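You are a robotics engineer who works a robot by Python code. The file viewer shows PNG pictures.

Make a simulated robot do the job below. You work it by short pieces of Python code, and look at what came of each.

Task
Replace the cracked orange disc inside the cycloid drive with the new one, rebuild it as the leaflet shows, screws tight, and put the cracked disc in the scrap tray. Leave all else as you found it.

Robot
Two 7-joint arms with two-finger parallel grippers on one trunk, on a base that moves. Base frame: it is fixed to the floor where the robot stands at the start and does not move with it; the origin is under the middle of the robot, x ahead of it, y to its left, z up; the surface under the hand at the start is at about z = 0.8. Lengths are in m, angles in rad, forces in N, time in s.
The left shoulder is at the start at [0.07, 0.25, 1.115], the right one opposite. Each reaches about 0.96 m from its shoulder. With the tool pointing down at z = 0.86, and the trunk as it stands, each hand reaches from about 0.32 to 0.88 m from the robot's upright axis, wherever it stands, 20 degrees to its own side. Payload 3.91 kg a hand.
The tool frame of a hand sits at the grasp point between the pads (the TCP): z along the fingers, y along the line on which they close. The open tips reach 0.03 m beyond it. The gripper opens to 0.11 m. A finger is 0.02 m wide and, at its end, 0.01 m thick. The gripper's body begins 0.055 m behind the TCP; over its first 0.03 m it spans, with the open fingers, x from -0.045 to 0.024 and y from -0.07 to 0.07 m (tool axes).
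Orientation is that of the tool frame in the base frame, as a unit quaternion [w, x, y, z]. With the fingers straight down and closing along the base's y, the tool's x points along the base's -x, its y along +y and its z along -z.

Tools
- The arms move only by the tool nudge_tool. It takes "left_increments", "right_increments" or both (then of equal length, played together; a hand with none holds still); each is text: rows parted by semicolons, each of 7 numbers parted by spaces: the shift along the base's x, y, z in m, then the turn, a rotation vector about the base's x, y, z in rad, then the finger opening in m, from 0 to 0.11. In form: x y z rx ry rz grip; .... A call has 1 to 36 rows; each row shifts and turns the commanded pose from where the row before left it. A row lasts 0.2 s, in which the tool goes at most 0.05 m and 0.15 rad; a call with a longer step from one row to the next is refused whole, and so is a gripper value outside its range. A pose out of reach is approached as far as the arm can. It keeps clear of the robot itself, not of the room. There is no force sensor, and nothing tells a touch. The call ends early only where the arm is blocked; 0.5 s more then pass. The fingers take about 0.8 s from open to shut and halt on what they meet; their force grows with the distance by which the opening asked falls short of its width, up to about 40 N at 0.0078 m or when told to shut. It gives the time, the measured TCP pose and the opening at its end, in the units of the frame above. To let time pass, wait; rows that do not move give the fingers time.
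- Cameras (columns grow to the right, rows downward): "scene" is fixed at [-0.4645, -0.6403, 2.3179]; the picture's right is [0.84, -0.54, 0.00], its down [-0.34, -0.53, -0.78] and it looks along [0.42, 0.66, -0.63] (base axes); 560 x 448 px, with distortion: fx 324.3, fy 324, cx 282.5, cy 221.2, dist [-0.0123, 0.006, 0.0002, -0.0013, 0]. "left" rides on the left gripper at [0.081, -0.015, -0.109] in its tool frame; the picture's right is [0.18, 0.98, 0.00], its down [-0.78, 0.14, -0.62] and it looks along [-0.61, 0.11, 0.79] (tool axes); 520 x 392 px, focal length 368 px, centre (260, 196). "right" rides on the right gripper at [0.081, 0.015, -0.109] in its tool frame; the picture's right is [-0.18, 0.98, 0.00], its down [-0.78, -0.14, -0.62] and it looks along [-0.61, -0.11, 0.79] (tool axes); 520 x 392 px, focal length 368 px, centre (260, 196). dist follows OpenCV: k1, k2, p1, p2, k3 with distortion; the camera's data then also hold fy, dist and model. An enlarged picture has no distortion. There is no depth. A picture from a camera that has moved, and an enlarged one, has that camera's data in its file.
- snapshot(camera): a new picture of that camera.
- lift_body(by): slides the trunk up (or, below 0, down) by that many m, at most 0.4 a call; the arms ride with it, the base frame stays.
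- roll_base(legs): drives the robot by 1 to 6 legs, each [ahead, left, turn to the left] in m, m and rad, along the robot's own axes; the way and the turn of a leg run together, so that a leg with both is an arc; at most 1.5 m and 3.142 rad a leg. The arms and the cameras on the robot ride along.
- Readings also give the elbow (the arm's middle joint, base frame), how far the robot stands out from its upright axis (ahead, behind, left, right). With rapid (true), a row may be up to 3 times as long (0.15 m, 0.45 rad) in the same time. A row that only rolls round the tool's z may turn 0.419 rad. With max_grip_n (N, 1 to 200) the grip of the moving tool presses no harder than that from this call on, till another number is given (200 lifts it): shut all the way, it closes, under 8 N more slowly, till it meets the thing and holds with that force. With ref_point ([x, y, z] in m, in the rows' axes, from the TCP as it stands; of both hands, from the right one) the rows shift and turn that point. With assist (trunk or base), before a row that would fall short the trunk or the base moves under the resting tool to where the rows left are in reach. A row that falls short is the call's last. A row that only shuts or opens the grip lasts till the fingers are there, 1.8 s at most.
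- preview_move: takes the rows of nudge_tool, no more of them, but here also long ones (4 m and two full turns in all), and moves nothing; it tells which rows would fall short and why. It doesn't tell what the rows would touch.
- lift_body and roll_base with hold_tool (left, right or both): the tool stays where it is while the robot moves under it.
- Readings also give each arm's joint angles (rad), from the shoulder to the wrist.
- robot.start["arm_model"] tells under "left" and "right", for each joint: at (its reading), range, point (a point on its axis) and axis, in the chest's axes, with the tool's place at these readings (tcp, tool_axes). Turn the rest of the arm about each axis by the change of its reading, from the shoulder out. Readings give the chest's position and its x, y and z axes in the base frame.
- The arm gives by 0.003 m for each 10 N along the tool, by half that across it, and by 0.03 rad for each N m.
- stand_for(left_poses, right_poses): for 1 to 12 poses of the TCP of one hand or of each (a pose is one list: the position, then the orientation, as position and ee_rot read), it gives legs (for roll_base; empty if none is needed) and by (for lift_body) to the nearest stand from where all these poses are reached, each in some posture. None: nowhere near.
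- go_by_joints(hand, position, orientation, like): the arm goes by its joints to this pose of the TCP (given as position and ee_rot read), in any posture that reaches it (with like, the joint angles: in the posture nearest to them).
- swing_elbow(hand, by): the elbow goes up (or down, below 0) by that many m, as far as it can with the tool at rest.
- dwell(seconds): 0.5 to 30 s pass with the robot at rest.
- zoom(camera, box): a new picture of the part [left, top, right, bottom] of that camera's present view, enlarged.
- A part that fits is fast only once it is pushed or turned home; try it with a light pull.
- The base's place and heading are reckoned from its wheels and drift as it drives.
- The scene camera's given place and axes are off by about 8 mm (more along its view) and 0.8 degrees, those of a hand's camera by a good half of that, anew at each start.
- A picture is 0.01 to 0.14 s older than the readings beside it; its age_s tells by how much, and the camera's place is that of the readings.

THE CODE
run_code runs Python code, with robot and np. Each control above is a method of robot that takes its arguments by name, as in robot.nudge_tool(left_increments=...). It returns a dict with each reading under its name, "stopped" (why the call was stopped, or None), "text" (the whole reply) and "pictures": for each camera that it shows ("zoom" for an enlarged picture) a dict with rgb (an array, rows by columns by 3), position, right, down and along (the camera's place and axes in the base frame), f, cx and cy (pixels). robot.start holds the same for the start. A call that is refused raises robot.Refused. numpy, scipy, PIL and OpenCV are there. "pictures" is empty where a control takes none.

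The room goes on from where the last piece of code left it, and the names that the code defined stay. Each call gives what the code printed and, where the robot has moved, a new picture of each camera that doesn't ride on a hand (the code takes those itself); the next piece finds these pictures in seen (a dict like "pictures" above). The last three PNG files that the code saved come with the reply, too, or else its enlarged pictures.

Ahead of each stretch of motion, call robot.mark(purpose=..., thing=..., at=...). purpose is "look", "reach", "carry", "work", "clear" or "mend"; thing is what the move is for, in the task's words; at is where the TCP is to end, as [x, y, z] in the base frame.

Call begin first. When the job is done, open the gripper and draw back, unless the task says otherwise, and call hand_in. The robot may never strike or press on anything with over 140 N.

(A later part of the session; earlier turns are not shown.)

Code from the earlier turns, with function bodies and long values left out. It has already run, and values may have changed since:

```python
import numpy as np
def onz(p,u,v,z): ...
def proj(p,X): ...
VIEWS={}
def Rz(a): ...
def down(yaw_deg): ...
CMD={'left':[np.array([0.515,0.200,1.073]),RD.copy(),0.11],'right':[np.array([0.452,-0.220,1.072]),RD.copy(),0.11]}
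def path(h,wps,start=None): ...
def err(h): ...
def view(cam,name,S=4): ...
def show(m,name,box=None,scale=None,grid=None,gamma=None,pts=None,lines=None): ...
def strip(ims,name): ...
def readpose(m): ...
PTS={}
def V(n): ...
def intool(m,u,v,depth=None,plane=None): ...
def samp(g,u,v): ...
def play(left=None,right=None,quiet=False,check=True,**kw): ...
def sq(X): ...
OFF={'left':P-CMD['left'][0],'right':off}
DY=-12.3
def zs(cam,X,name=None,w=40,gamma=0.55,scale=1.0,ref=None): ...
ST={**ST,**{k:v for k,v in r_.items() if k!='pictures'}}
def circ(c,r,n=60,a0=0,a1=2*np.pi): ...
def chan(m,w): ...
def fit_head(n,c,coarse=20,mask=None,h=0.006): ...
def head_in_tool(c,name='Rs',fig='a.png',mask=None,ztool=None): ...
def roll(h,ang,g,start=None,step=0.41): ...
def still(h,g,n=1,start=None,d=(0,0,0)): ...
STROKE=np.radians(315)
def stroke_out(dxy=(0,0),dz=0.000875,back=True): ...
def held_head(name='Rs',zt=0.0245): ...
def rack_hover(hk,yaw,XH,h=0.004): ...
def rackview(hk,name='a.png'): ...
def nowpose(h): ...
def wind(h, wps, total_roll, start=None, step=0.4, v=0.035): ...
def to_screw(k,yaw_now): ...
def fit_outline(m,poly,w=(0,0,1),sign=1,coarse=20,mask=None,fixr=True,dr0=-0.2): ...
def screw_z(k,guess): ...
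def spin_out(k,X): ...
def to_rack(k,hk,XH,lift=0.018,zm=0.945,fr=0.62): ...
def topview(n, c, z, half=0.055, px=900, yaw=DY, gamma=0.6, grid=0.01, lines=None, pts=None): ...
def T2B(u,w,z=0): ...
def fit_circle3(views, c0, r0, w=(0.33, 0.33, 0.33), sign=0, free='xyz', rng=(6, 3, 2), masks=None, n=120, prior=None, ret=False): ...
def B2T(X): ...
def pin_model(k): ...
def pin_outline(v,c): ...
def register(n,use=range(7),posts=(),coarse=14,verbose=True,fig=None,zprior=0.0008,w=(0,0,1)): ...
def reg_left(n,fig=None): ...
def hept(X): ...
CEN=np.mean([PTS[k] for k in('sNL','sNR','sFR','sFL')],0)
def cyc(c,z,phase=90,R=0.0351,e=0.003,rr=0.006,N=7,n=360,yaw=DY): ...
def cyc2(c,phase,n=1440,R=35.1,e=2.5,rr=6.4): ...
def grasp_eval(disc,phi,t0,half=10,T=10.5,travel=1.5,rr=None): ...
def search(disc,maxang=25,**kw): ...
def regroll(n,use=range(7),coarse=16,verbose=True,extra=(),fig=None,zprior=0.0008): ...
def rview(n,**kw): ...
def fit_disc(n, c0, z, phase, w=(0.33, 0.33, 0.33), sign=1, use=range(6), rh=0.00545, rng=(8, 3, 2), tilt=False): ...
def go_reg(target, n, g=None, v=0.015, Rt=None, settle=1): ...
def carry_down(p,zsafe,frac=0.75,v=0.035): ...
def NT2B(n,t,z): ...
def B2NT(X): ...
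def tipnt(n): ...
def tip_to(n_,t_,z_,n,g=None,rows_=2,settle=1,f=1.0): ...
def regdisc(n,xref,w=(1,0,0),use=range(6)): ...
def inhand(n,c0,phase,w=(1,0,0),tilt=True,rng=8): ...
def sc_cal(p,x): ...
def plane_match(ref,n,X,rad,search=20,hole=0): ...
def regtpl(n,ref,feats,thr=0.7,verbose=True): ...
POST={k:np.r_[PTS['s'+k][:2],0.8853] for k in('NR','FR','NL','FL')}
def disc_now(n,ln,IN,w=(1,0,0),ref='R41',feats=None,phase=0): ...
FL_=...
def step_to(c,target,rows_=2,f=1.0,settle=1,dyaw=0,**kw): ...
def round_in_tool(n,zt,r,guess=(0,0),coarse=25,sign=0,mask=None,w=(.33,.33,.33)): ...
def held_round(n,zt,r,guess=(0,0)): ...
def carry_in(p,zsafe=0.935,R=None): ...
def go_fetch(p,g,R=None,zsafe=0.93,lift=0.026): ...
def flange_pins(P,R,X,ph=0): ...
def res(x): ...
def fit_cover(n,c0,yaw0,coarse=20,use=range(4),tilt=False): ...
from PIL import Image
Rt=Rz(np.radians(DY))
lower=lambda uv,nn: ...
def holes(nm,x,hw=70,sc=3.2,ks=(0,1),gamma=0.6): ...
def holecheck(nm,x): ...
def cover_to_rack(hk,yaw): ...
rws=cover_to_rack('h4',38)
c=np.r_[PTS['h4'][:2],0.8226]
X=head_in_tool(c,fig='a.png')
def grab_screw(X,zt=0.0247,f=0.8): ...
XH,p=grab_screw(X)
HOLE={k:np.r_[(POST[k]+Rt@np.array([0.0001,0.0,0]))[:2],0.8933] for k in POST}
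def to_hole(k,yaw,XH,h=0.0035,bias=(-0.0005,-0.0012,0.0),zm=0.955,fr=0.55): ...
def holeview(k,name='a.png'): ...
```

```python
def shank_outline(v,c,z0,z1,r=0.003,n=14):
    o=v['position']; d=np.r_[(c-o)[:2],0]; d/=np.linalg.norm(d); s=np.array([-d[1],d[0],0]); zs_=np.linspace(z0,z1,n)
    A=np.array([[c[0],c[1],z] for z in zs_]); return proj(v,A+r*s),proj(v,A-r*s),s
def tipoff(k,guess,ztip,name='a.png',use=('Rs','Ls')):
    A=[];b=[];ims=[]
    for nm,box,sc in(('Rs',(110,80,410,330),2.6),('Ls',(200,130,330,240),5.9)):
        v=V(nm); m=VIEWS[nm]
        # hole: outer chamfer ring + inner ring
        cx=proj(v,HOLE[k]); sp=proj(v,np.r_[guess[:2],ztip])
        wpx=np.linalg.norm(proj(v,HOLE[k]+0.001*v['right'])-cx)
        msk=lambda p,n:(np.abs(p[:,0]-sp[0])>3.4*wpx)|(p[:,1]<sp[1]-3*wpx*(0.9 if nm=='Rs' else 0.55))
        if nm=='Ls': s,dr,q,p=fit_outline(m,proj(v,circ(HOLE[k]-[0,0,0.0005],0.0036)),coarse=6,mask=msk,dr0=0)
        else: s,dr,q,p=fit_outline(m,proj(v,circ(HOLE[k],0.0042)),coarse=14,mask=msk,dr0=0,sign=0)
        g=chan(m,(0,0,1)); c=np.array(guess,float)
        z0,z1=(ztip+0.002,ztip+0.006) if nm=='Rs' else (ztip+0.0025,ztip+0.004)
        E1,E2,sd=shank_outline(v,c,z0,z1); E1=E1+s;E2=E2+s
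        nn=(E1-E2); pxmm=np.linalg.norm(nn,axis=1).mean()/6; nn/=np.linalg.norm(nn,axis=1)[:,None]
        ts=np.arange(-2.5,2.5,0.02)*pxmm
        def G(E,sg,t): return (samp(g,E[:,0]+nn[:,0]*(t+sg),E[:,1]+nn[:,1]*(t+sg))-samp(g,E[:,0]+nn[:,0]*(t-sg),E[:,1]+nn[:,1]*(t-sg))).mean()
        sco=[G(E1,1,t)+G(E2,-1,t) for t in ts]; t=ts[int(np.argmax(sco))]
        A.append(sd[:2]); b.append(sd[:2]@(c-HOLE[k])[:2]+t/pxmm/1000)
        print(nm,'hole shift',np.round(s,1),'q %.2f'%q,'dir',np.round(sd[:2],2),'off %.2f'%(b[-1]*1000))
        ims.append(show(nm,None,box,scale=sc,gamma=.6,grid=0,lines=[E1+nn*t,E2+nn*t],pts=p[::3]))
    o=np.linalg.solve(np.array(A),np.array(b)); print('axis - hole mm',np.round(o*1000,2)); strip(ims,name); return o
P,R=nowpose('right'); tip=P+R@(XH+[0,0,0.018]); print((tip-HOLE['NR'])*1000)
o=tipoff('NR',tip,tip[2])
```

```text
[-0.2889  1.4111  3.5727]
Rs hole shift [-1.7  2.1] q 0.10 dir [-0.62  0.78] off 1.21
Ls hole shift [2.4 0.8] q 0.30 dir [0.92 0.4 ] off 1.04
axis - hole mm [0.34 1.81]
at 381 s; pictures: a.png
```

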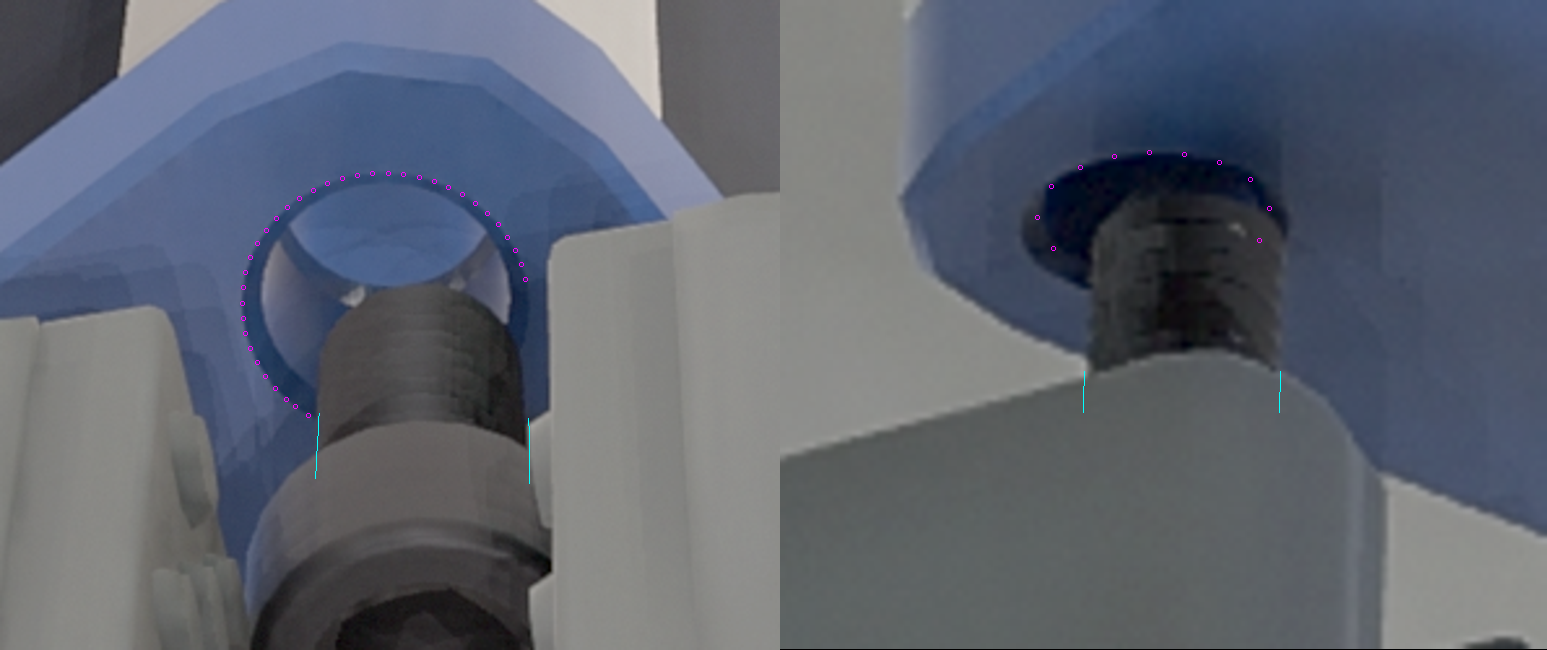

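```python
def tipoff(k,guess,ztip,name='a.png'):
    A=[];b=[];ims=[]
    for nm,box,sc in(('Rs',(110,80,410,330),2.6),('Ls',(200,130,330,240),5.9)):
        v=V(nm); m=VIEWS[nm]
        cx=proj(v,HOLE[k]); sp=proj(v,np.r_[guess[:2],ztip])
        wpx=np.linalg.norm(proj(v,HOLE[k]+0.001*v['right'])-cx)
        msk=lambda p,n:(np.abs(p[:,0]-sp[0])>3.4*wpx)|(p[:,1]<sp[1]-3*wpx*(0.9 if nm=='Rs' else 0.55))
        if nm=='Ls': s,dr,q,p=fit_outline(m,proj(v,circ(HOLE[k],0.0041)),coarse=6,mask=msk,dr0=0)
        else: s,dr,q,p=fit_outline(m,proj(v,circ(HOLE[k],0.0042)),coarse=14,mask=msk,dr0=0,sign=0)
        g=chan(m,(0,0,1)); c=np.array(guess,float)
        z0,z1=(ztip+0.001,ztip+0.004) if nm=='Rs' else (ztip+0.0012,ztip+0.003)
        E1,E2,sd=shank_outline(v,c,z0,z1); E1=E1+s;E2=E2+s
        nn=(E1-E2); pxmm=np.linalg.norm(nn,axis=1).mean()/6; nn/=np.linalg.norm(nn,axis=1)[:,None]
        ts=np.arange(-2.5,2.5,0.02)*pxmm
        def G(E,sg,t): return (samp(g,E[:,0]+nn[:,0]*(t+sg),E[:,1]+nn[:,1]*(t+sg))-samp(g,E[:,0]+nn[:,0]*(t-sg),E[:,1]+nn[:,1]*(t-sg))).mean()
        sco=[G(E1,1,t)+G(E2,-1,t) for t in ts]; t=ts[int(np.argmax(sco))]
        A.append(sd[:2]); b.append(sd[:2]@(c-HOLE[k])[:2]+t/pxmm/1000)
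        print(nm,'hole shift',np.round(s,1),'q %.2f'%q,'dir',np.round(sd[:2],2),'off %.2f'%(b[-1]*1000))
        ims.append(show(nm,None,box,scale=sc,gamma=.6,grid=0,lines=[E1+nn*t,E2+nn*t],pts=p[::3]))
    o=np.linalg.solve(np.array(A),np.array(b)); print('axis - hole mm',np.round(o*1000,2)); strip(ims,name); return o
def measure_tip(k,XH,dz=-0.001):
    holeview(k,'b.png'); P,R=nowpose('right'); tip=P+R@(XH+[0,0,0.018]); print('by readings',(tip-HOLE[k])*1000)
    o=tipoff(k,tip,tip[2]+dz); import os; os.remove('b.png'); return o
play(right=path('right',[dict(d=(-0.00025,-0.0013,-0.0008),n=1),dict(n=1)]))
o=measure_tip('NR',XH)
```

```text
t=381.8 right pos [ 0.5993 -0.0391  0.9386] err mm [-0.9  2.6  0.2] rot [-0.0018 -0.0008  0.001 ] open 0.0086 q [1.546, 0.379, -1.504, 1.599, -1.593, 1.627, -2.796]
by readings [-1.0814 -0.9777  2.4116]
Rs hole shift [ -6.5 -11.7] q 0.28 dir [-0.62  0.79] off 0.80
Ls hole shift [2.9 0.5] q 0.17 dir [0.92 0.4 ] off 0.34
axis - hole mm [-0.05  0.98]
at 382 s; pictures: scene, a.png
```

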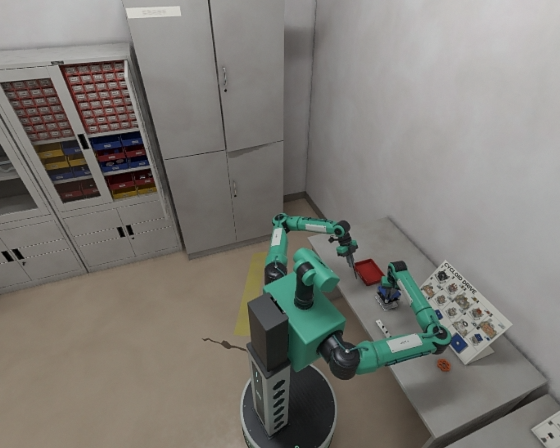

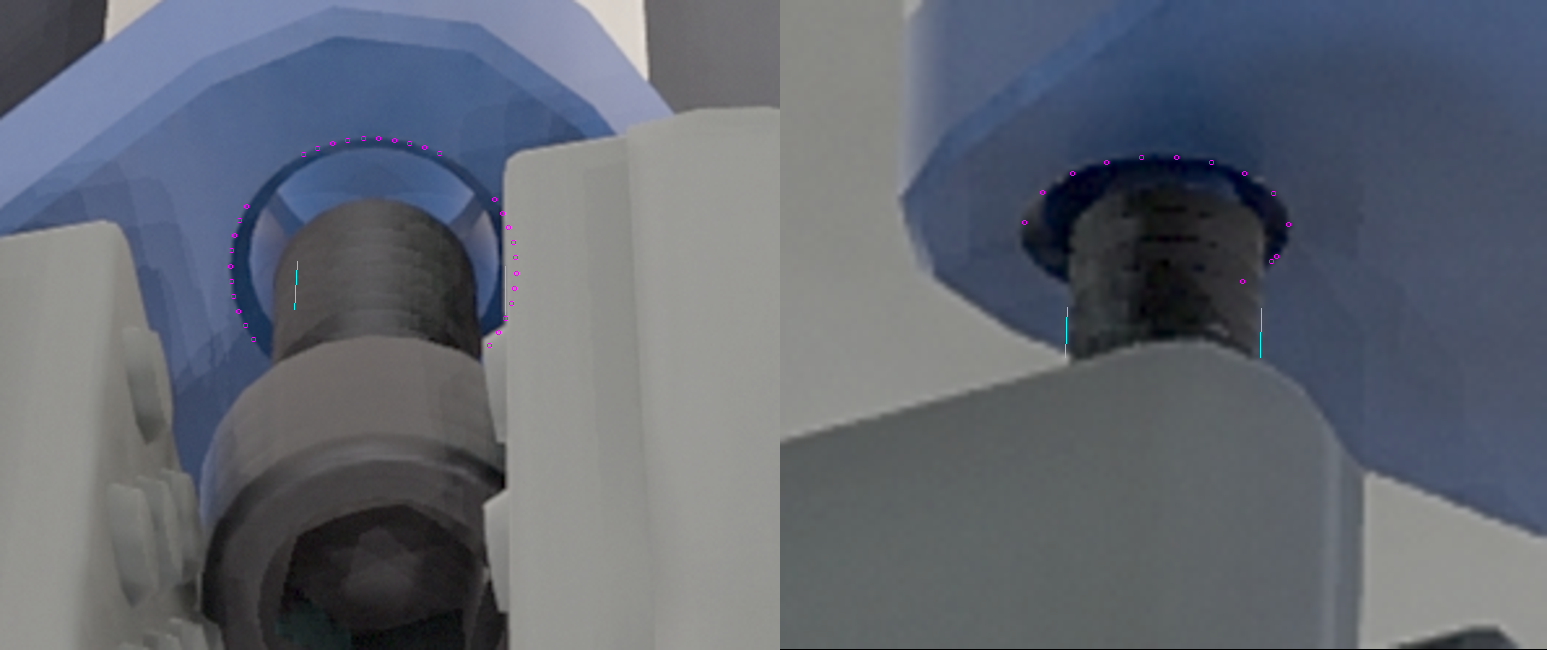

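```python
P0=CMD['right'][0]
play(right=path('right',[dict(p=np.r_[P0[:2]-[0.0001,0.0001],0.9278],n=3,ease=False),dict(n=1)]))
holeview('NR'); XH2,p=held_head('Rh')
P,R=nowpose('right'); print((P+R@XH2-HOLE['NR'])*1000)
```

```text
t=382.8 right pos [ 0.5996 -0.0395  0.9296] err mm [-0.5  2.3  1.8] rot [ 0.0035 -0.0028  0.001 ] open 0.0085 q [1.534, 0.382, -1.51, 1.602, -1.607, 1.614, -2.796]
held head mm [ 0.3119  0.1242 24.5   ] dr -0.20 q 0.25
[-0.6597 -1.0201 11.2662]
at 383 s; pictures: scene, a.png
```

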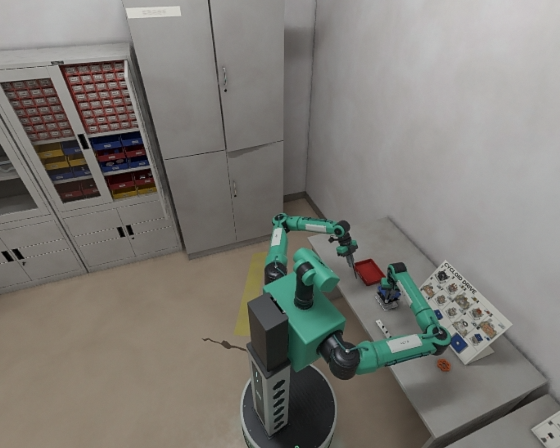

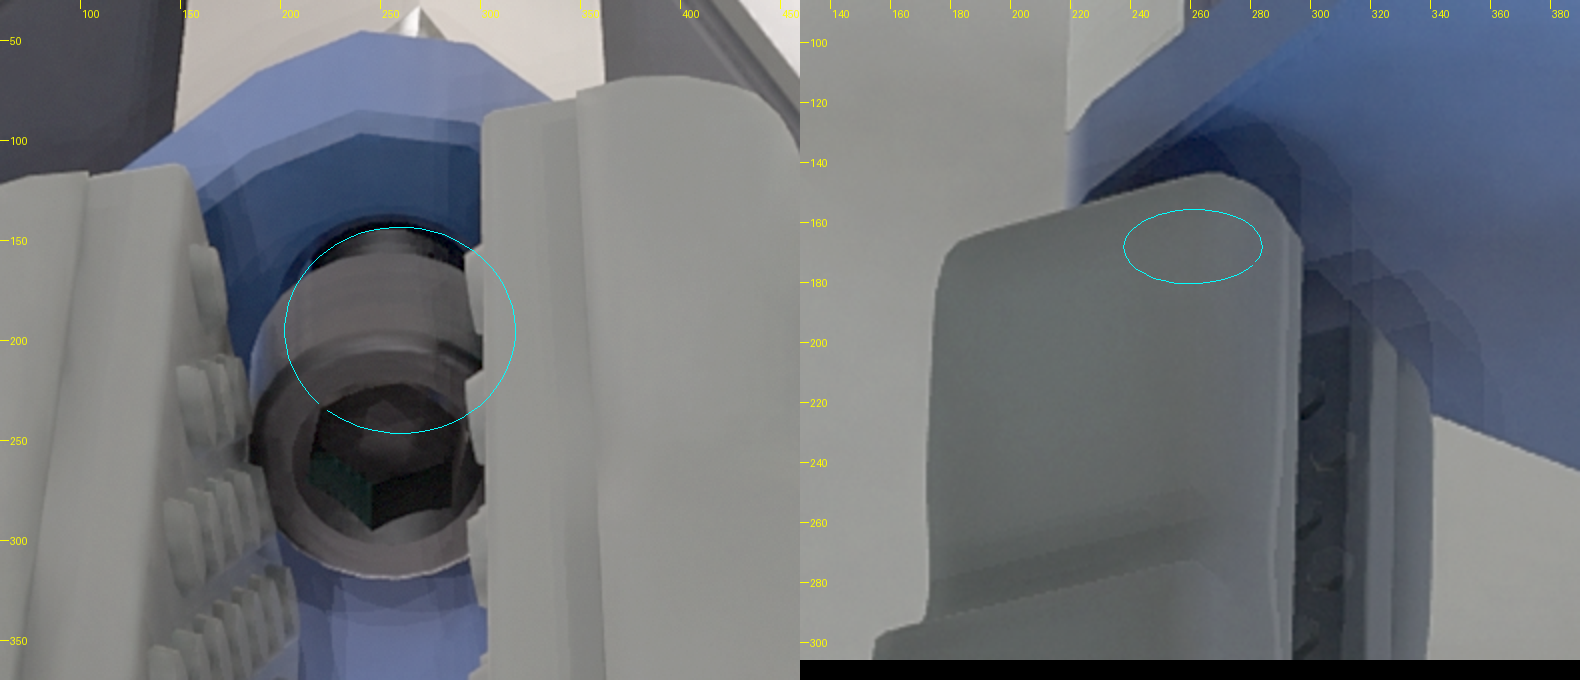

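```python
robot.mark(purpose='work',thing='screw in the near right corner',at=[HOLE['NR'][0],HOLE['NR'][1],0.925])
play(right=roll('right',-STROKE,0.0),check=False)
z,p=screw_z('sNR',0.0035)
zs('right',HOLE['NR']+[0,0,0.008],'Rs')
strip([show('Rs',None,(60,30,460,370),scale=2,gamma=.6,grid=50),show('Ls',None,(130,86,390,306),scale=3,gamma=.6,grid=20,lines=[p])],'a.png')
```

```text
t=386.3 right pos [ 0.6012 -0.0397  0.9273] err mm [ 1.1  2.1 -0.5] rot [-0.0012 -0.0043 -0.001 ] open 0.0085 q [1.515, 0.379, -1.461, 1.6, -1.627, 1.66, 2.702]
sNR rise mm 3.39 lateral [-0.18 -0.08] q 0.27
at 386 s; pictures: scene, a.png
```

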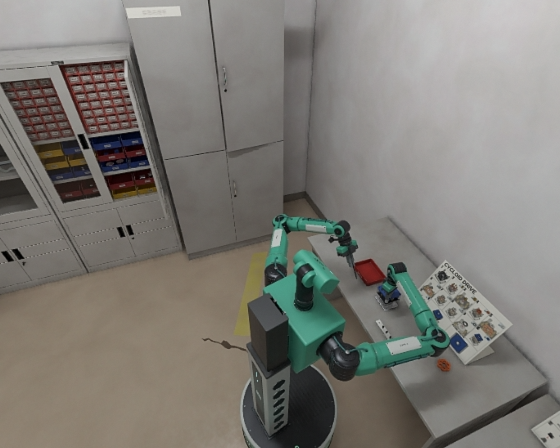

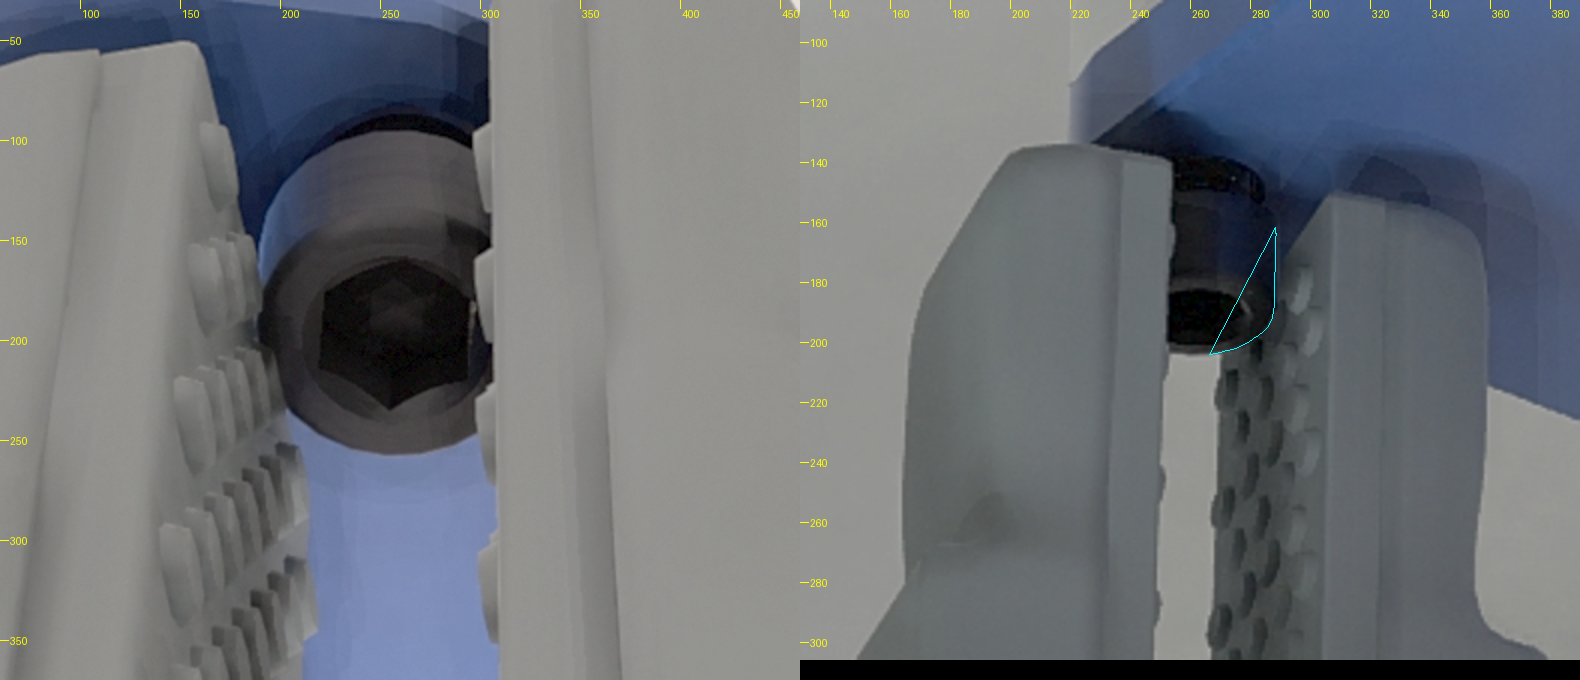

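```python
def stroke_in(ang=STROKE,dz=-0.000875,dxy=(0,0)):
    a=still('right',0.016,1); a+=roll('right',ang,0.016,start=a[-1])
    a+=still('right',0.0,1,start=a[-1],d=(dxy[0],dxy[1],dz)); a+=roll('right',-ang,0.0,start=a[-1])
    play(right=a,quiet=True,check=False)
    e=err('right'); print('t',ST['t'],'err',np.round(e[0],1),np.round(e[1],4),ST['right_opening'])
ims=[]; g=z
for i in range(3):
    stroke_in(); g,p=screw_z('sNR',g-0.000875)
    zs('right',HOLE['NR']+[0,0,0.007],'Rs')
    ims.append(Image.fromarray(np.vstack([np.array(show('Rs',None,(110,60,410,330),scale=1.6,gamma=.6,grid=0)),np.array(show('Ls',None,(200,130,320,240),scale=4,gamma=.6,grid=0,lines=[p]))])))
strip(ims,'a.png')
```

```text
t 394.1 err [ 0.2  1.4 -0.8] [-0.0014 -0.0015 -0.0066] 0.0086
sNR rise mm 2.47 lateral [-0.11 -0.05] q 0.36
t 401.8 err [ 0.3  1.1 -0.4] [-0.0027 -0.0029 -0.001 ] 0.0085
sNR rise mm 1.42 lateral [0.07 0.03] q 0.35
t 409.6 err [0.4 1.3 0.2] [-0.0014 -0.0015 -0.001 ] 0.0083
sNR rise mm 0.36 lateral [0.67 0.3 ] q 1.18
at 410 s; pictures: scene, a.png
```

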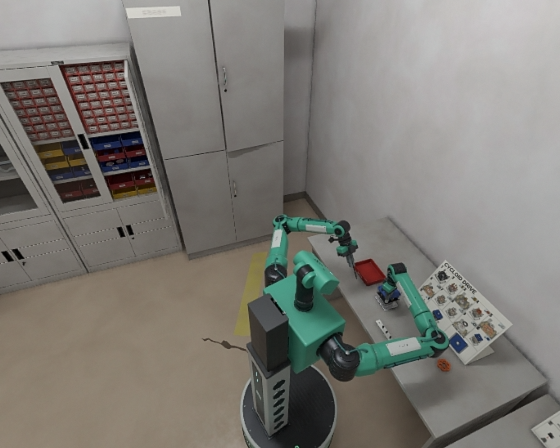

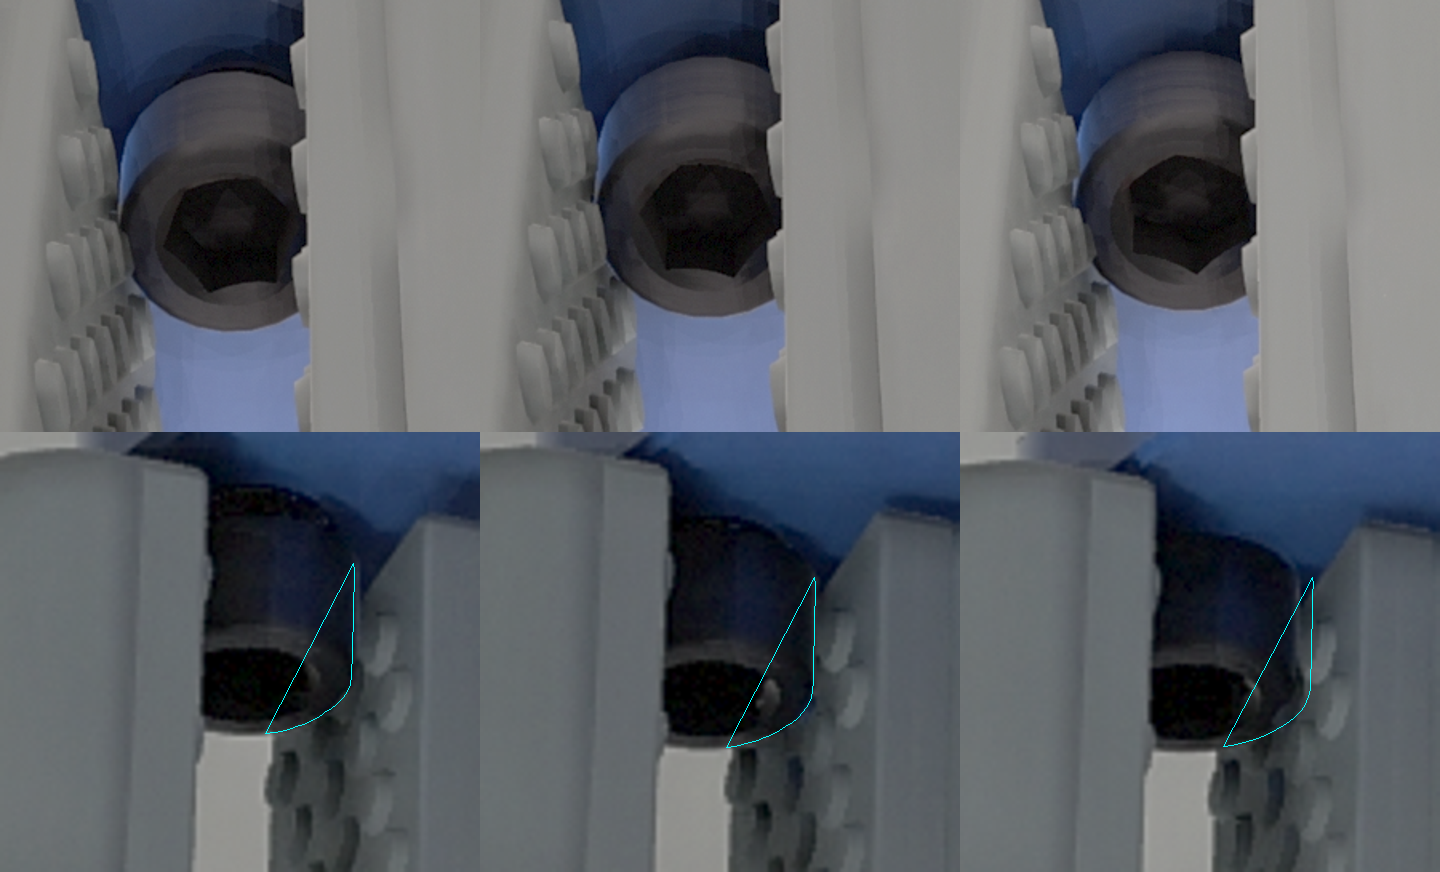

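```python
def hexang(nm,c,rr=(0.0024,0.0034)):
    # angle (deg, base frame, mod 60) of the socket's corners, from the far-side edge in a right-hand zoom
    v=V(nm); uv,dr,q,p=fit_head(nm,c,coarse=25,mask=lambda p,n:n[:,1]>0.35)
    cc=onz(v,uv[0],uv[1],c[2]); g=chan(VIEWS[nm],(.33,.33,.33)); o=v['position']; az=np.degrees(np.arctan2(*(cc-o)[1::-1]))
    best=[]
    for a0 in np.arange(0,60,1.0):
        th=np.radians(az+np.arange(-70,71,2.0)); rel=(np.degrees(th)-a0)%60-30
        sc=[]
        for ap in (0.0024,0.0025,0.0026):
            r=ap/np.cos(np.radians(rel)); f=lambda r_:samp(g,*proj(v,np.c_[cc[0]+r_*np.cos(th),cc[1]+r_*np.sin(th),np.full(len(th),c[2]-0.0004)]).T)
            sc.append((f(r+0.00012)-f(r-0.00012)).mean())
        best.append(max(sc))
    return float(np.argmax(best)),round(max(best),1),cc
print('before',hexang('Rs',HOLE['NR']+[0,0,0.0065]))
im0=show('Rs',None,(110,60,410,330),scale=1.6,gamma=.6,grid=0)
stroke_in(np.radians(270),dz=-0.0003); g,p=screw_z('sNR',0.0003)
zs('right',HOLE['NR']+[0,0,0.007],'Rs'); print('after',hexang('Rs',HOLE['NR']+[0,0,0.006]))
strip([im0,show('Rs',None,(110,60,410,330),scale=1.6,gamma=.6,grid=0),show('Ls',None,(200,130,320,240),scale=4,gamma=.6,grid=0,lines=[p])],'a.png')
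```

```text
before (31.0, np.float32(12.0), array([ 0.6013, -0.0393,  0.8998]))
t 416.6 err [-0.1  2.5 -0.7] [-0.0028 -0.0001 -0.0038] 0.0083
sNR rise mm 0.13 lateral [-0.01 -0.  ] q 0.25
after (36.0, np.float32(10.2), array([ 0.6009, -0.0398,  0.8993]))
at 417 s; pictures: scene, a.png
```

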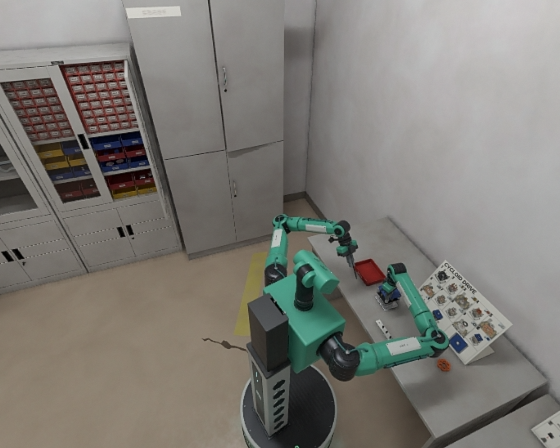

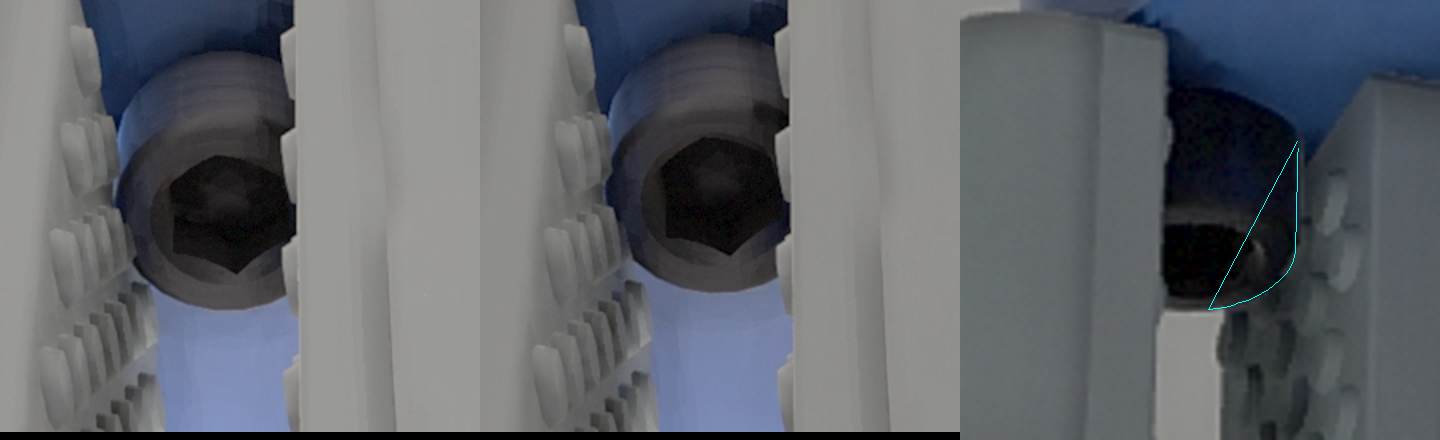

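```python
def yaw_of(h):
    R=CMD[h][1]; return np.degrees(np.arctan2(-R[0,1],R[1,1]))
def fetch_screw(hk,yaw_now,yaw,k):
    robot.mark(purpose='clear',thing='screw',at=list(CMD['right'][0]+[0,0,0.02]))
    a=still('right',0.02,1); a+=path('right',[dict(d=(0,0,0.024),n=1)],start=a[-1])
    play(right=a,quiet=True,check=False)
    p=np.r_[PTS[hk][:2],0.858]-OFF['right']+[0.0002,-0.0008,0]; P0=CMD['right'][0]
    robot.mark(purpose='reach',thing='screw in the rack',at=[PTS[hk][0],PTS[hk][1],0.8475])
    D=np.linalg.norm((p-P0)[:2]); fr=1-0.055/D
    a=wind('right',[np.r_[P0[:2]+0.3*fr*(p-P0)[:2],0.958],np.r_[P0[:2]+fr*(p-P0)[:2],0.95],p+[0,0,0.03]],np.radians(yaw-yaw_now))
    a+=path('right',[dict(p=p,n=2,ease=False),dict(n=1)],start=a[-1])
    play(right=a,rapid=True)
    return head_in_tool(np.r_[PTS[hk][:2],0.8226],fig='a.png')
print(yaw_of('right'))
X=fetch_screw('h3',-265,37,'FL')
```

```text
95.00000000000003
t=421.5 right pos [ 0.5006 -0.1243  0.8567] err mm [ 1.2  1.4 -1. ] rot [0.0025 0.0051 0.0015] open 0.0203 q [1.408, 0.663, -1.534, 2.007, -1.712, 1.566, -2.449]
head in tool mm [ 2.6643  0.62   33.7797] dr -0.20 q 1.74
at 422 s; pictures: scene, a.png
```

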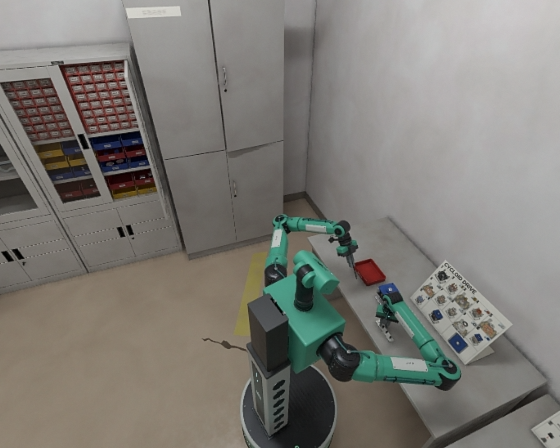

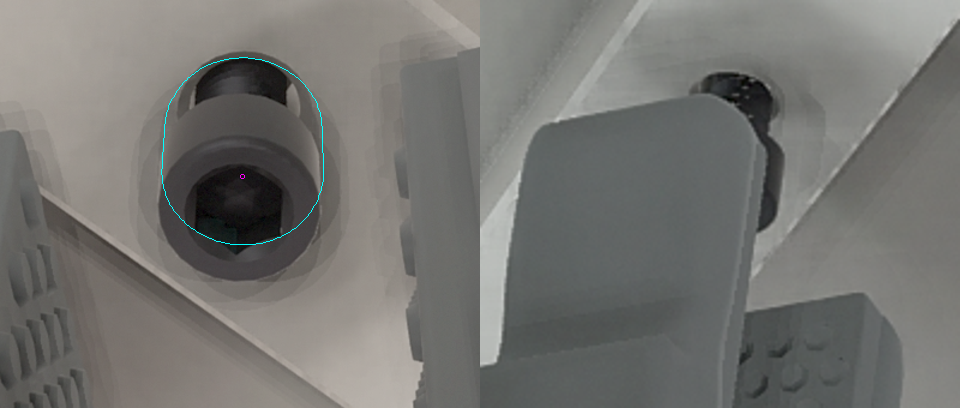

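```python
def rack_screw(hk,name='a.png'):
    c=np.r_[PTS[hk][:2],0.8226]; m=VIEWS['Rs']; v=V('Rs'); P,R=readpose(m); zt=(R.T@(c-P))[2]
    uv,dr,q,p=fit_head('Rs',c,coarse=35,mask=lambda p,n:n[:,1]>-0.1); X=intool(m,*uv,plane=(2,zt))
    s,dr2,q2,p2=fit_outline(m,proj(v,circ(PTS[hk],0.00435)),coarse=25,mask=lambda p,n:n[:,1]<-0.3,dr0=0)
    H=intool(m,*(proj(v,PTS[hk])+s),plane=(2,zt+0.0125))
    print('head',X*1000,'q %.2f'%q,'hole',H*1000,'q %.2f'%q2,'lean deg',np.degrees((X-H)[:2]/0.0125))
    show('Rs',name,(60,30,460,370),scale=1.6,gamma=.6,grid=0,lines=[p,p2]); return X,H
X,H=rack_screw('h3')
```

```text
head [ 0.3795 -0.0231 33.7797] q 0.40 hole [ 0.5196  0.246  46.2797] q 0.16 lean deg [-0.6419 -1.2337]
at 422 s; pictures: a.png
```

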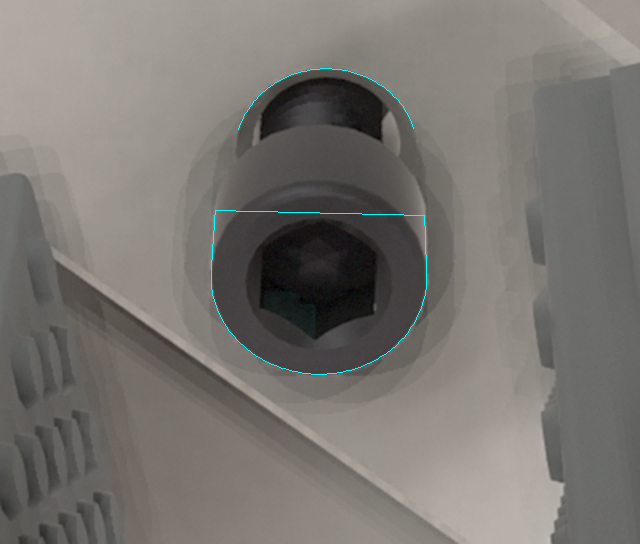

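```python
XH,p=grab_screw(X)
assert 0.007<ST['right_opening']<0.0095
to_hole('FL',37,XH,h=0.0035,bias=(-0.0008,-0.0022,0.0),zm=0.963,fr=0.42)
def tipoff(k,guess,ztip,name='a.png'):
    A=[];b=[];ims=[]
    for nm,box,sc in(('Rs',(110,80,410,330),2.6),('Ls',(200,130,330,240),5.9)):
        v=V(nm); m=VIEWS[nm]
        cx=proj(v,HOLE[k]); sp=proj(v,np.r_[guess[:2],ztip])
        wpx=np.linalg.norm(proj(v,HOLE[k]+0.001*v['right'])-cx)
        msk=lambda p,n:(np.abs(p[:,0]-sp[0])>3.4*wpx)|(p[:,1]<sp[1]-3*wpx*(0.9 if nm=='Rs' else 0.55))
        if nm=='Ls': s,dr,q,p=fit_outline(m,proj(v,circ(HOLE[k],0.0041)),coarse=6,mask=msk,dr0=0)
        else: s,dr,q,p=fit_outline(m,proj(v,circ(HOLE[k],0.0042)),coarse=14,mask=lambda p,n:(n[:,1]<0.1)&(n[:,0]<0.85),dr0=0,sign=0)
        g=chan(m,(0,0,1)); c=np.array(guess,float)
        z0,z1=(ztip+0.001,ztip+0.004) if nm=='Rs' else (ztip+0.0012,ztip+0.003)
        E1,E2,sd=shank_outline(v,c,z0,z1); E1=E1+s;E2=E2+s
        nn=(E1-E2); pxmm=np.linalg.norm(nn,axis=1).mean()/6; nn/=np.linalg.norm(nn,axis=1)[:,None]
        ts=np.arange(-2.5,2.5,0.02)*pxmm
        def G(E,sg,t): return (samp(g,E[:,0]+nn[:,0]*(t+sg),E[:,1]+nn[:,1]*(t+sg))-samp(g,E[:,0]+nn[:,0]*(t-sg),E[:,1]+nn[:,1]*(t-sg))).mean()
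        sco=[np.sqrt(max(0,G(E1,1.5,t))+.5)*np.sqrt(max(0,G(E2,-1.5,t))+.5) for t in ts]; t=ts[int(np.argmax(sco))]
        A.append(sd[:2]); b.append(sd[:2]@(c-HOLE[k])[:2]+t/pxmm/1000)
        print(nm,'hole shift',np.round(s,1),'q %.2f'%q,'dir',np.round(sd[:2],2),'off %.2f'%(b[-1]*1000))
        ims.append(show(nm,None,box,scale=sc,gamma=.6,grid=0,lines=[E1+nn*t,E2+nn*t],pts=p[::3]))
    o=np.linalg.solve(np.array(A),np.array(b)); print('axis - hole mm',np.round(o*1000,2)); strip(ims,name); return o
o=measure_tip('FL',XH)
```

```text
t=422.9 right pos [ 0.4989 -0.1258  0.8481] err mm [-0.2  0.1 -0.5] rot [0.0019 0.007  0.0015] open 0.0085 q [1.396, 0.665, -1.543, 2.005, -1.726, 1.557, -2.449]
held head mm [-0.5862  0.1769 24.7   ] dr -0.20 q 0.39
t=425.8 right pos [0.6908 0.0178 0.9397] err mm [-1.7  0.3  0.5] rot [0.     0.     0.0015] open 0.0084 q [1.557, 0.129, -1.482, 1.127, -1.623, 1.641, -2.791]
by readings [-1.4157 -2.0189  3.8116]
Rs hole shift [-6.8  5.4] q 1.09 dir [-0.43  0.9 ] off -1.17
Ls hole shift [-3.9  7.5] q 0.86 dir [0.75 0.66] off -1.72
axis - hole mm [-0.81 -1.68]
at 426 s; pictures: scene, a.png
```

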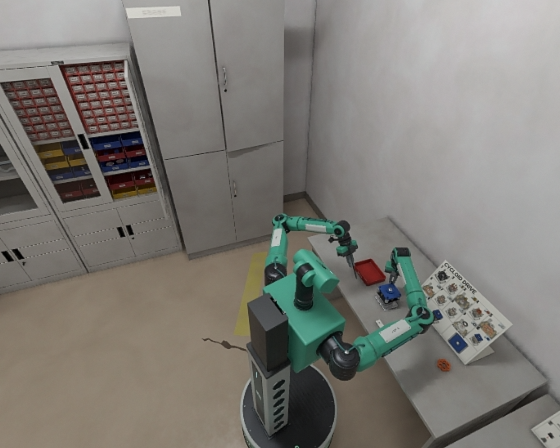

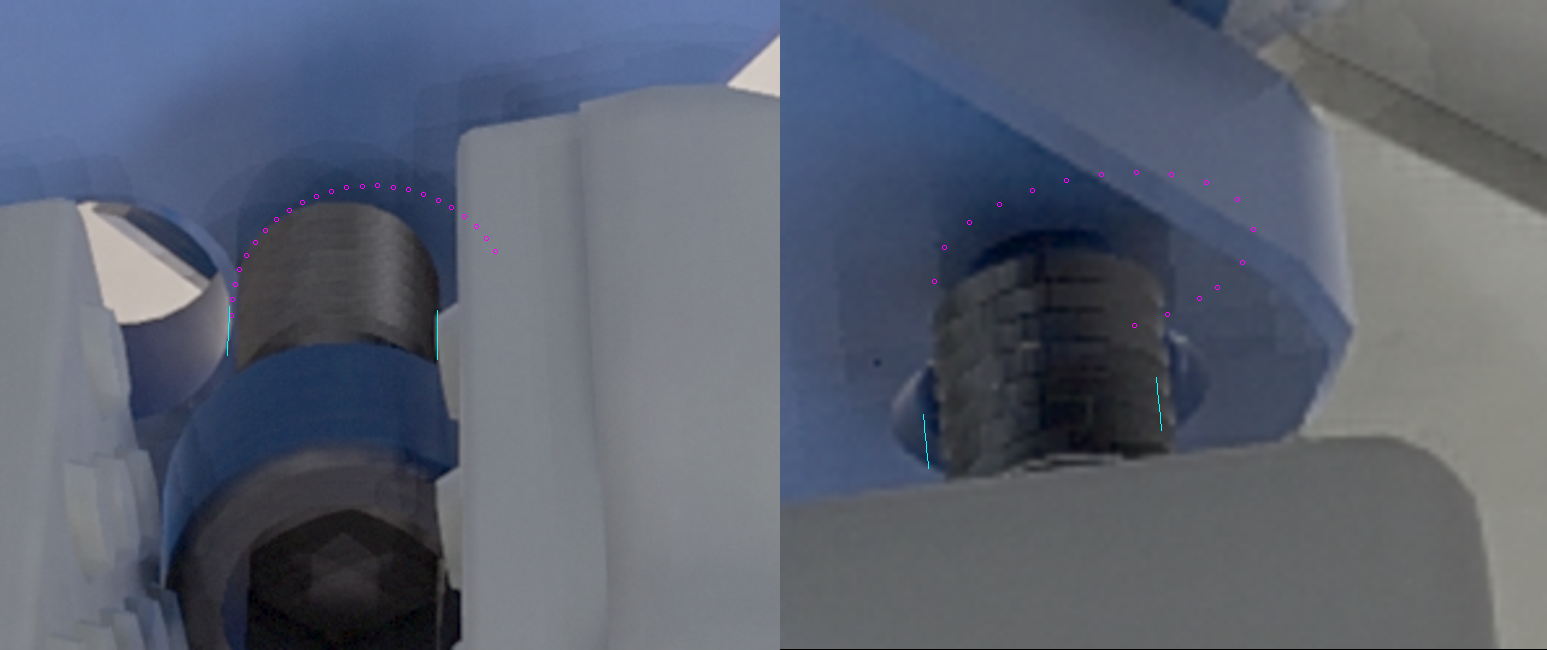

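```python
view('left','Lc7'); regtpl('Lc7','L15',FL_); view('right','R91')
v=V('Lc7')
L=[proj(v,circ(HOLE[k],0.0036)) for k in HOLE]
a=show('Lc7',None,box=(1260,200,1860,700),gamma=0.7,scale=1.6,lines=L)
v=V('R91'); L=[proj(v,circ(HOLE[k],0.0036)) for k in ['FL']]
b=show('R91',None,box=(500,0,1600,900),gamma=0.7,scale=0.88,lines=L)
strip([a,b],'a.png')
```

```text
Lc7 corr [-0.09  0.49 -0.78  0.4   0.27  0.49] [('bNR', 0.97, 0.2, 0.0), ('bNL', 0.98, -0.1, -0.1)]
at 426 s; pictures: a.png
```

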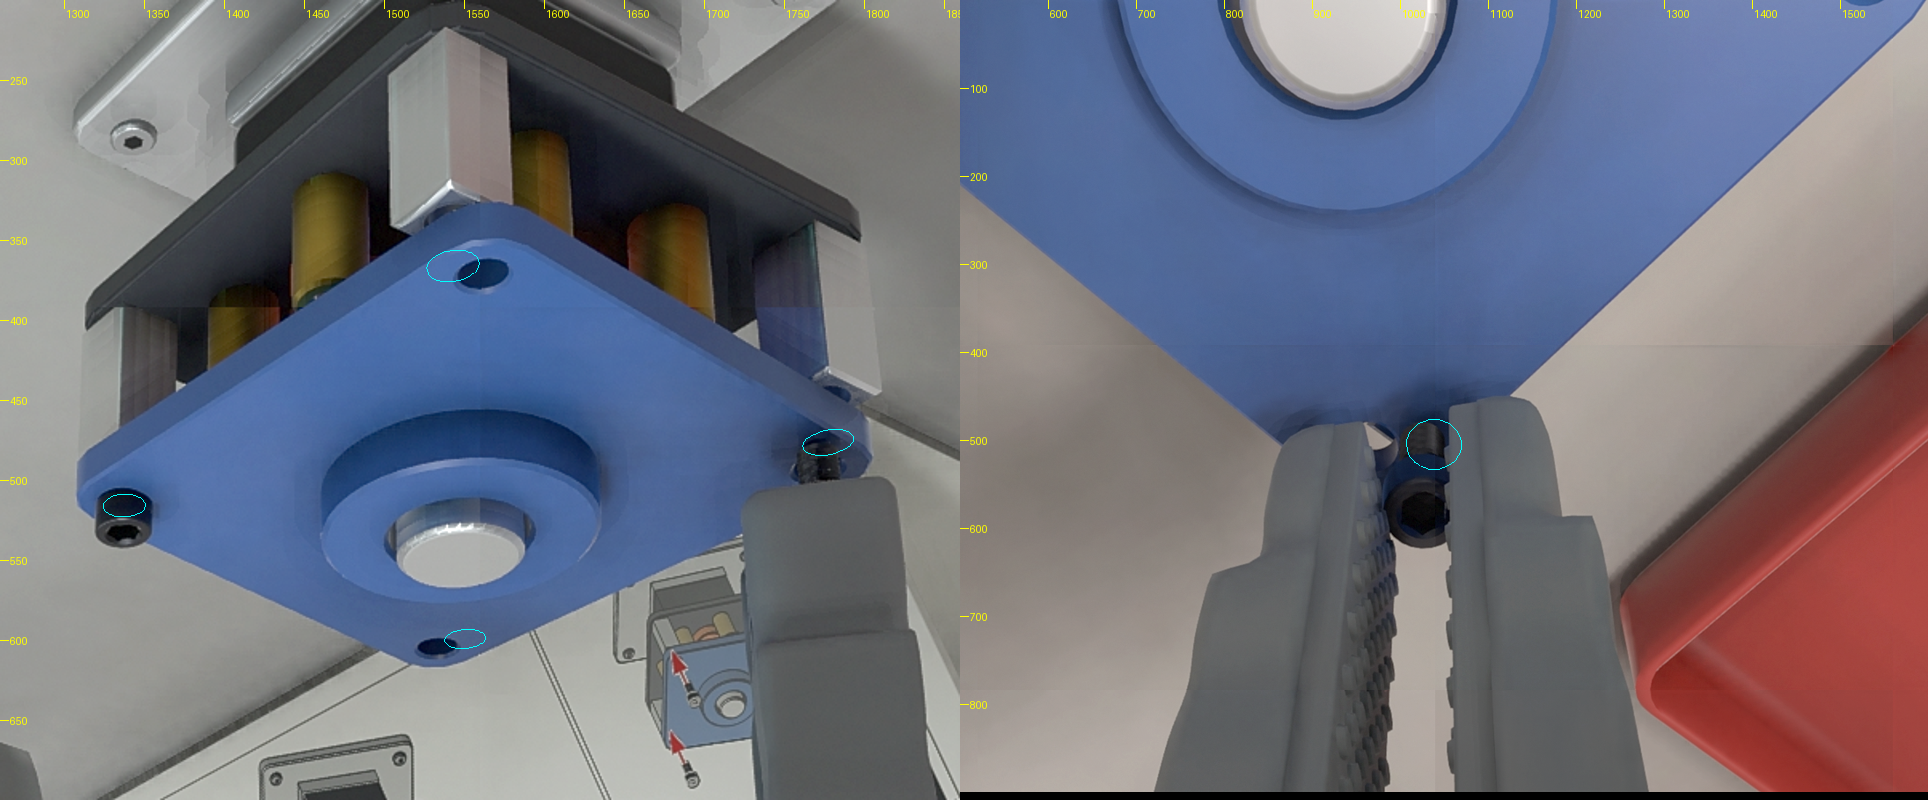

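```python
def cov_about_NR(th):
    R_=Rz(np.radians(th)); return {k:HOLE['NR']+R_@(HOLE[k]-HOLE['NR']) for k in HOLE}, HOLE['NR']+R_@(np.r_[CEN[:2],0.8933]-HOLE['NR'])
Hc,cc=cov_about_NR(-4)
v=V('Lc7')
for k in ['NL','FR']:
    s,dr,q,p=fit_outline(VIEWS['Lc7'],proj(v,circ(Hc[k]-[0,0,0.0005],0.0036)),coarse=6,dr0=0)
    X=onz(v,*(proj(v,Hc[k]-[0,0,0.0005])+s),0.8928); print(k,(B2T(X)-B2T(HOLE[k]))*1000,q)
for nm in ['Lc0','Lc6','Lc7']:
    g0=T2B(0.0,-0.0005,0.9077) if nm!='Lc7' else T2B(0.002,-0.002,0.9077)
    s_,q=fit_circle3([nm],g0,0.009,sign=-1,free='xy',rng=(7,4,2),masks=[lower]); print(nm,'shaft',B2T(s_[:3])*1000,q)
s2,q=fit_circle3(['R91'],s_[:3],0.009,sign=-1,free='xy',rng=(20,10,4,2),masks=[lower]); print('R91 shaft',B2T(s2[:3])*1000,q)
b2,q=fit_circle3(['R91'],np.r_[cc[:2],0.9015],0.0215,w=(0,0,1),sign=0,free='xy',rng=(20,10,4,2),masks=[lower]); print('R91 boss',B2T(b2[:3])*1000,q, B2T(cc)*1000)
u=proj(v,s_[:3])
a=show('Lc7',None,(u[0]-100,u[1]-100,u[0]+100,u[1]+70),scale=4.5,gamma=0.7,lines=[proj(v,circ(s_[:3],0.009))])
b=show('Lc6',None,(u[0]-100,u[1]-100,u[0]+100,u[1]+70),scale=4.5,gamma=0.7)
strip([b,a],'a.png')
```

```text
NL [ 5.1742  0.6672 -0.5   ] 0.23297608821953075
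FR [-1.1981 -5.8171 -0.5   ] 0.3980327661952937
Lc0 shaft [ -0.6772  -0.7251 907.7   ] 0.14128440576021056
Lc6 shaft [ -0.1603  -0.5236 907.7   ] 0.13378355097819786
Lc7 shaft [  1.9781  -2.2651 907.7   ] 0.12546545427542366
R91 shaft [  2.9428  -1.7197 907.7   ] 0.4978947360037402
R91 boss [  3.0295  -2.8656 901.5   ] 0.27106831518812935 [  2.6257  -2.811  893.3   ]
at 426 s; pictures: a.png
```

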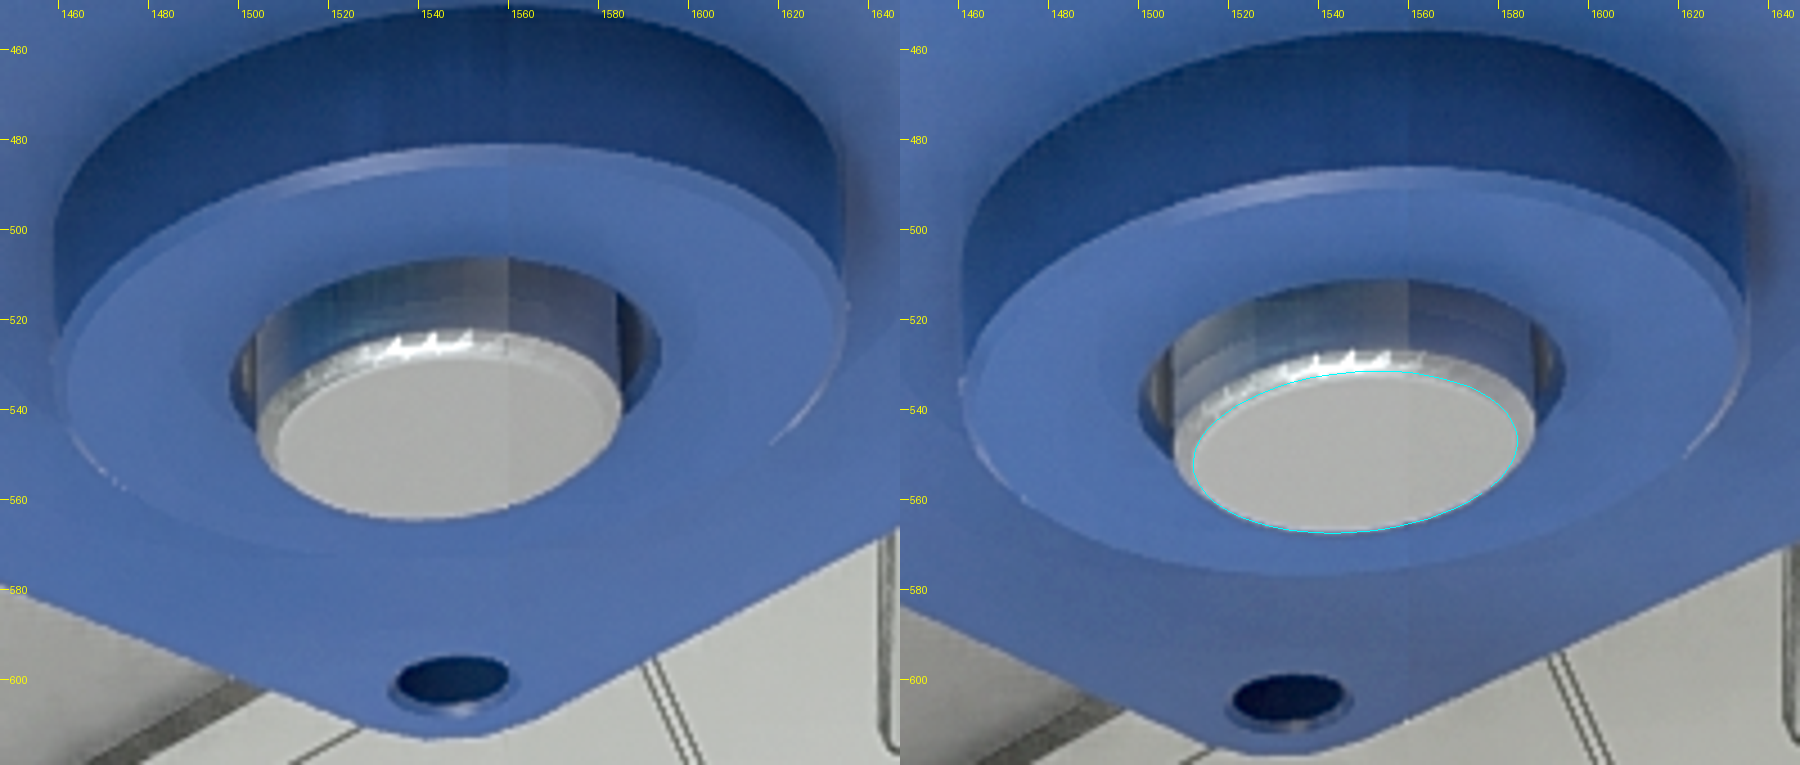

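```python
g0=HOLE['FL']+Rt@np.array([0.0058,-0.0061,0])
zs('right',g0,'Rs'); zs('left',g0,'Ls')
vr,vl=V('Rs'),V('Ls')
s,dr,q,p=fit_outline(VIEWS['Rs'],proj(vr,circ(g0-[0,0,0.0005],0.0036)),coarse=20,mask=lambda p,n:(n[:,0]>-0.1)&(n[:,1]<0.7),dr0=0,sign=0)
Xr=onz(vr,*(proj(vr,g0-[0,0,0.0005])+s),0.8928); print('right',(B2T(Xr)-B2T(HOLE['FL']))*1000,q)
s2,dr,q2,p2=fit_outline(VIEWS['Ls'],proj(vl,circ(g0,0.0041)),coarse=8,mask=lambda p,n:abs(n[:,0])>0.55,dr0=0)
Xl=onz(vl,*(proj(vl,g0)+s2),0.8933); print('left',(B2T(Xl)-B2T(HOLE['FL']))*1000,q2)
P,R=nowpose('right'); tip=P+R@(XH+[0,0,0.018]); print('tip',(B2T(tip)-B2T(HOLE['FL']))*1000)
strip([show('Rs',None,(110,60,450,330),scale=2.4,gamma=.6,grid=0,pts=p[::2]),show('Ls',None,(200,130,330,240),scale=5.9,gamma=.6,grid=0,pts=p2)],'a.png')
```

```text
right [ 5.8222 -6.0583 -0.5   ] 0.23250683296235897
left [ 6.5394 -7.4956  0.    ] 0.29963326984010447
tip [-0.9531 -2.2742  3.8116]
at 426 s; pictures: a.png
```

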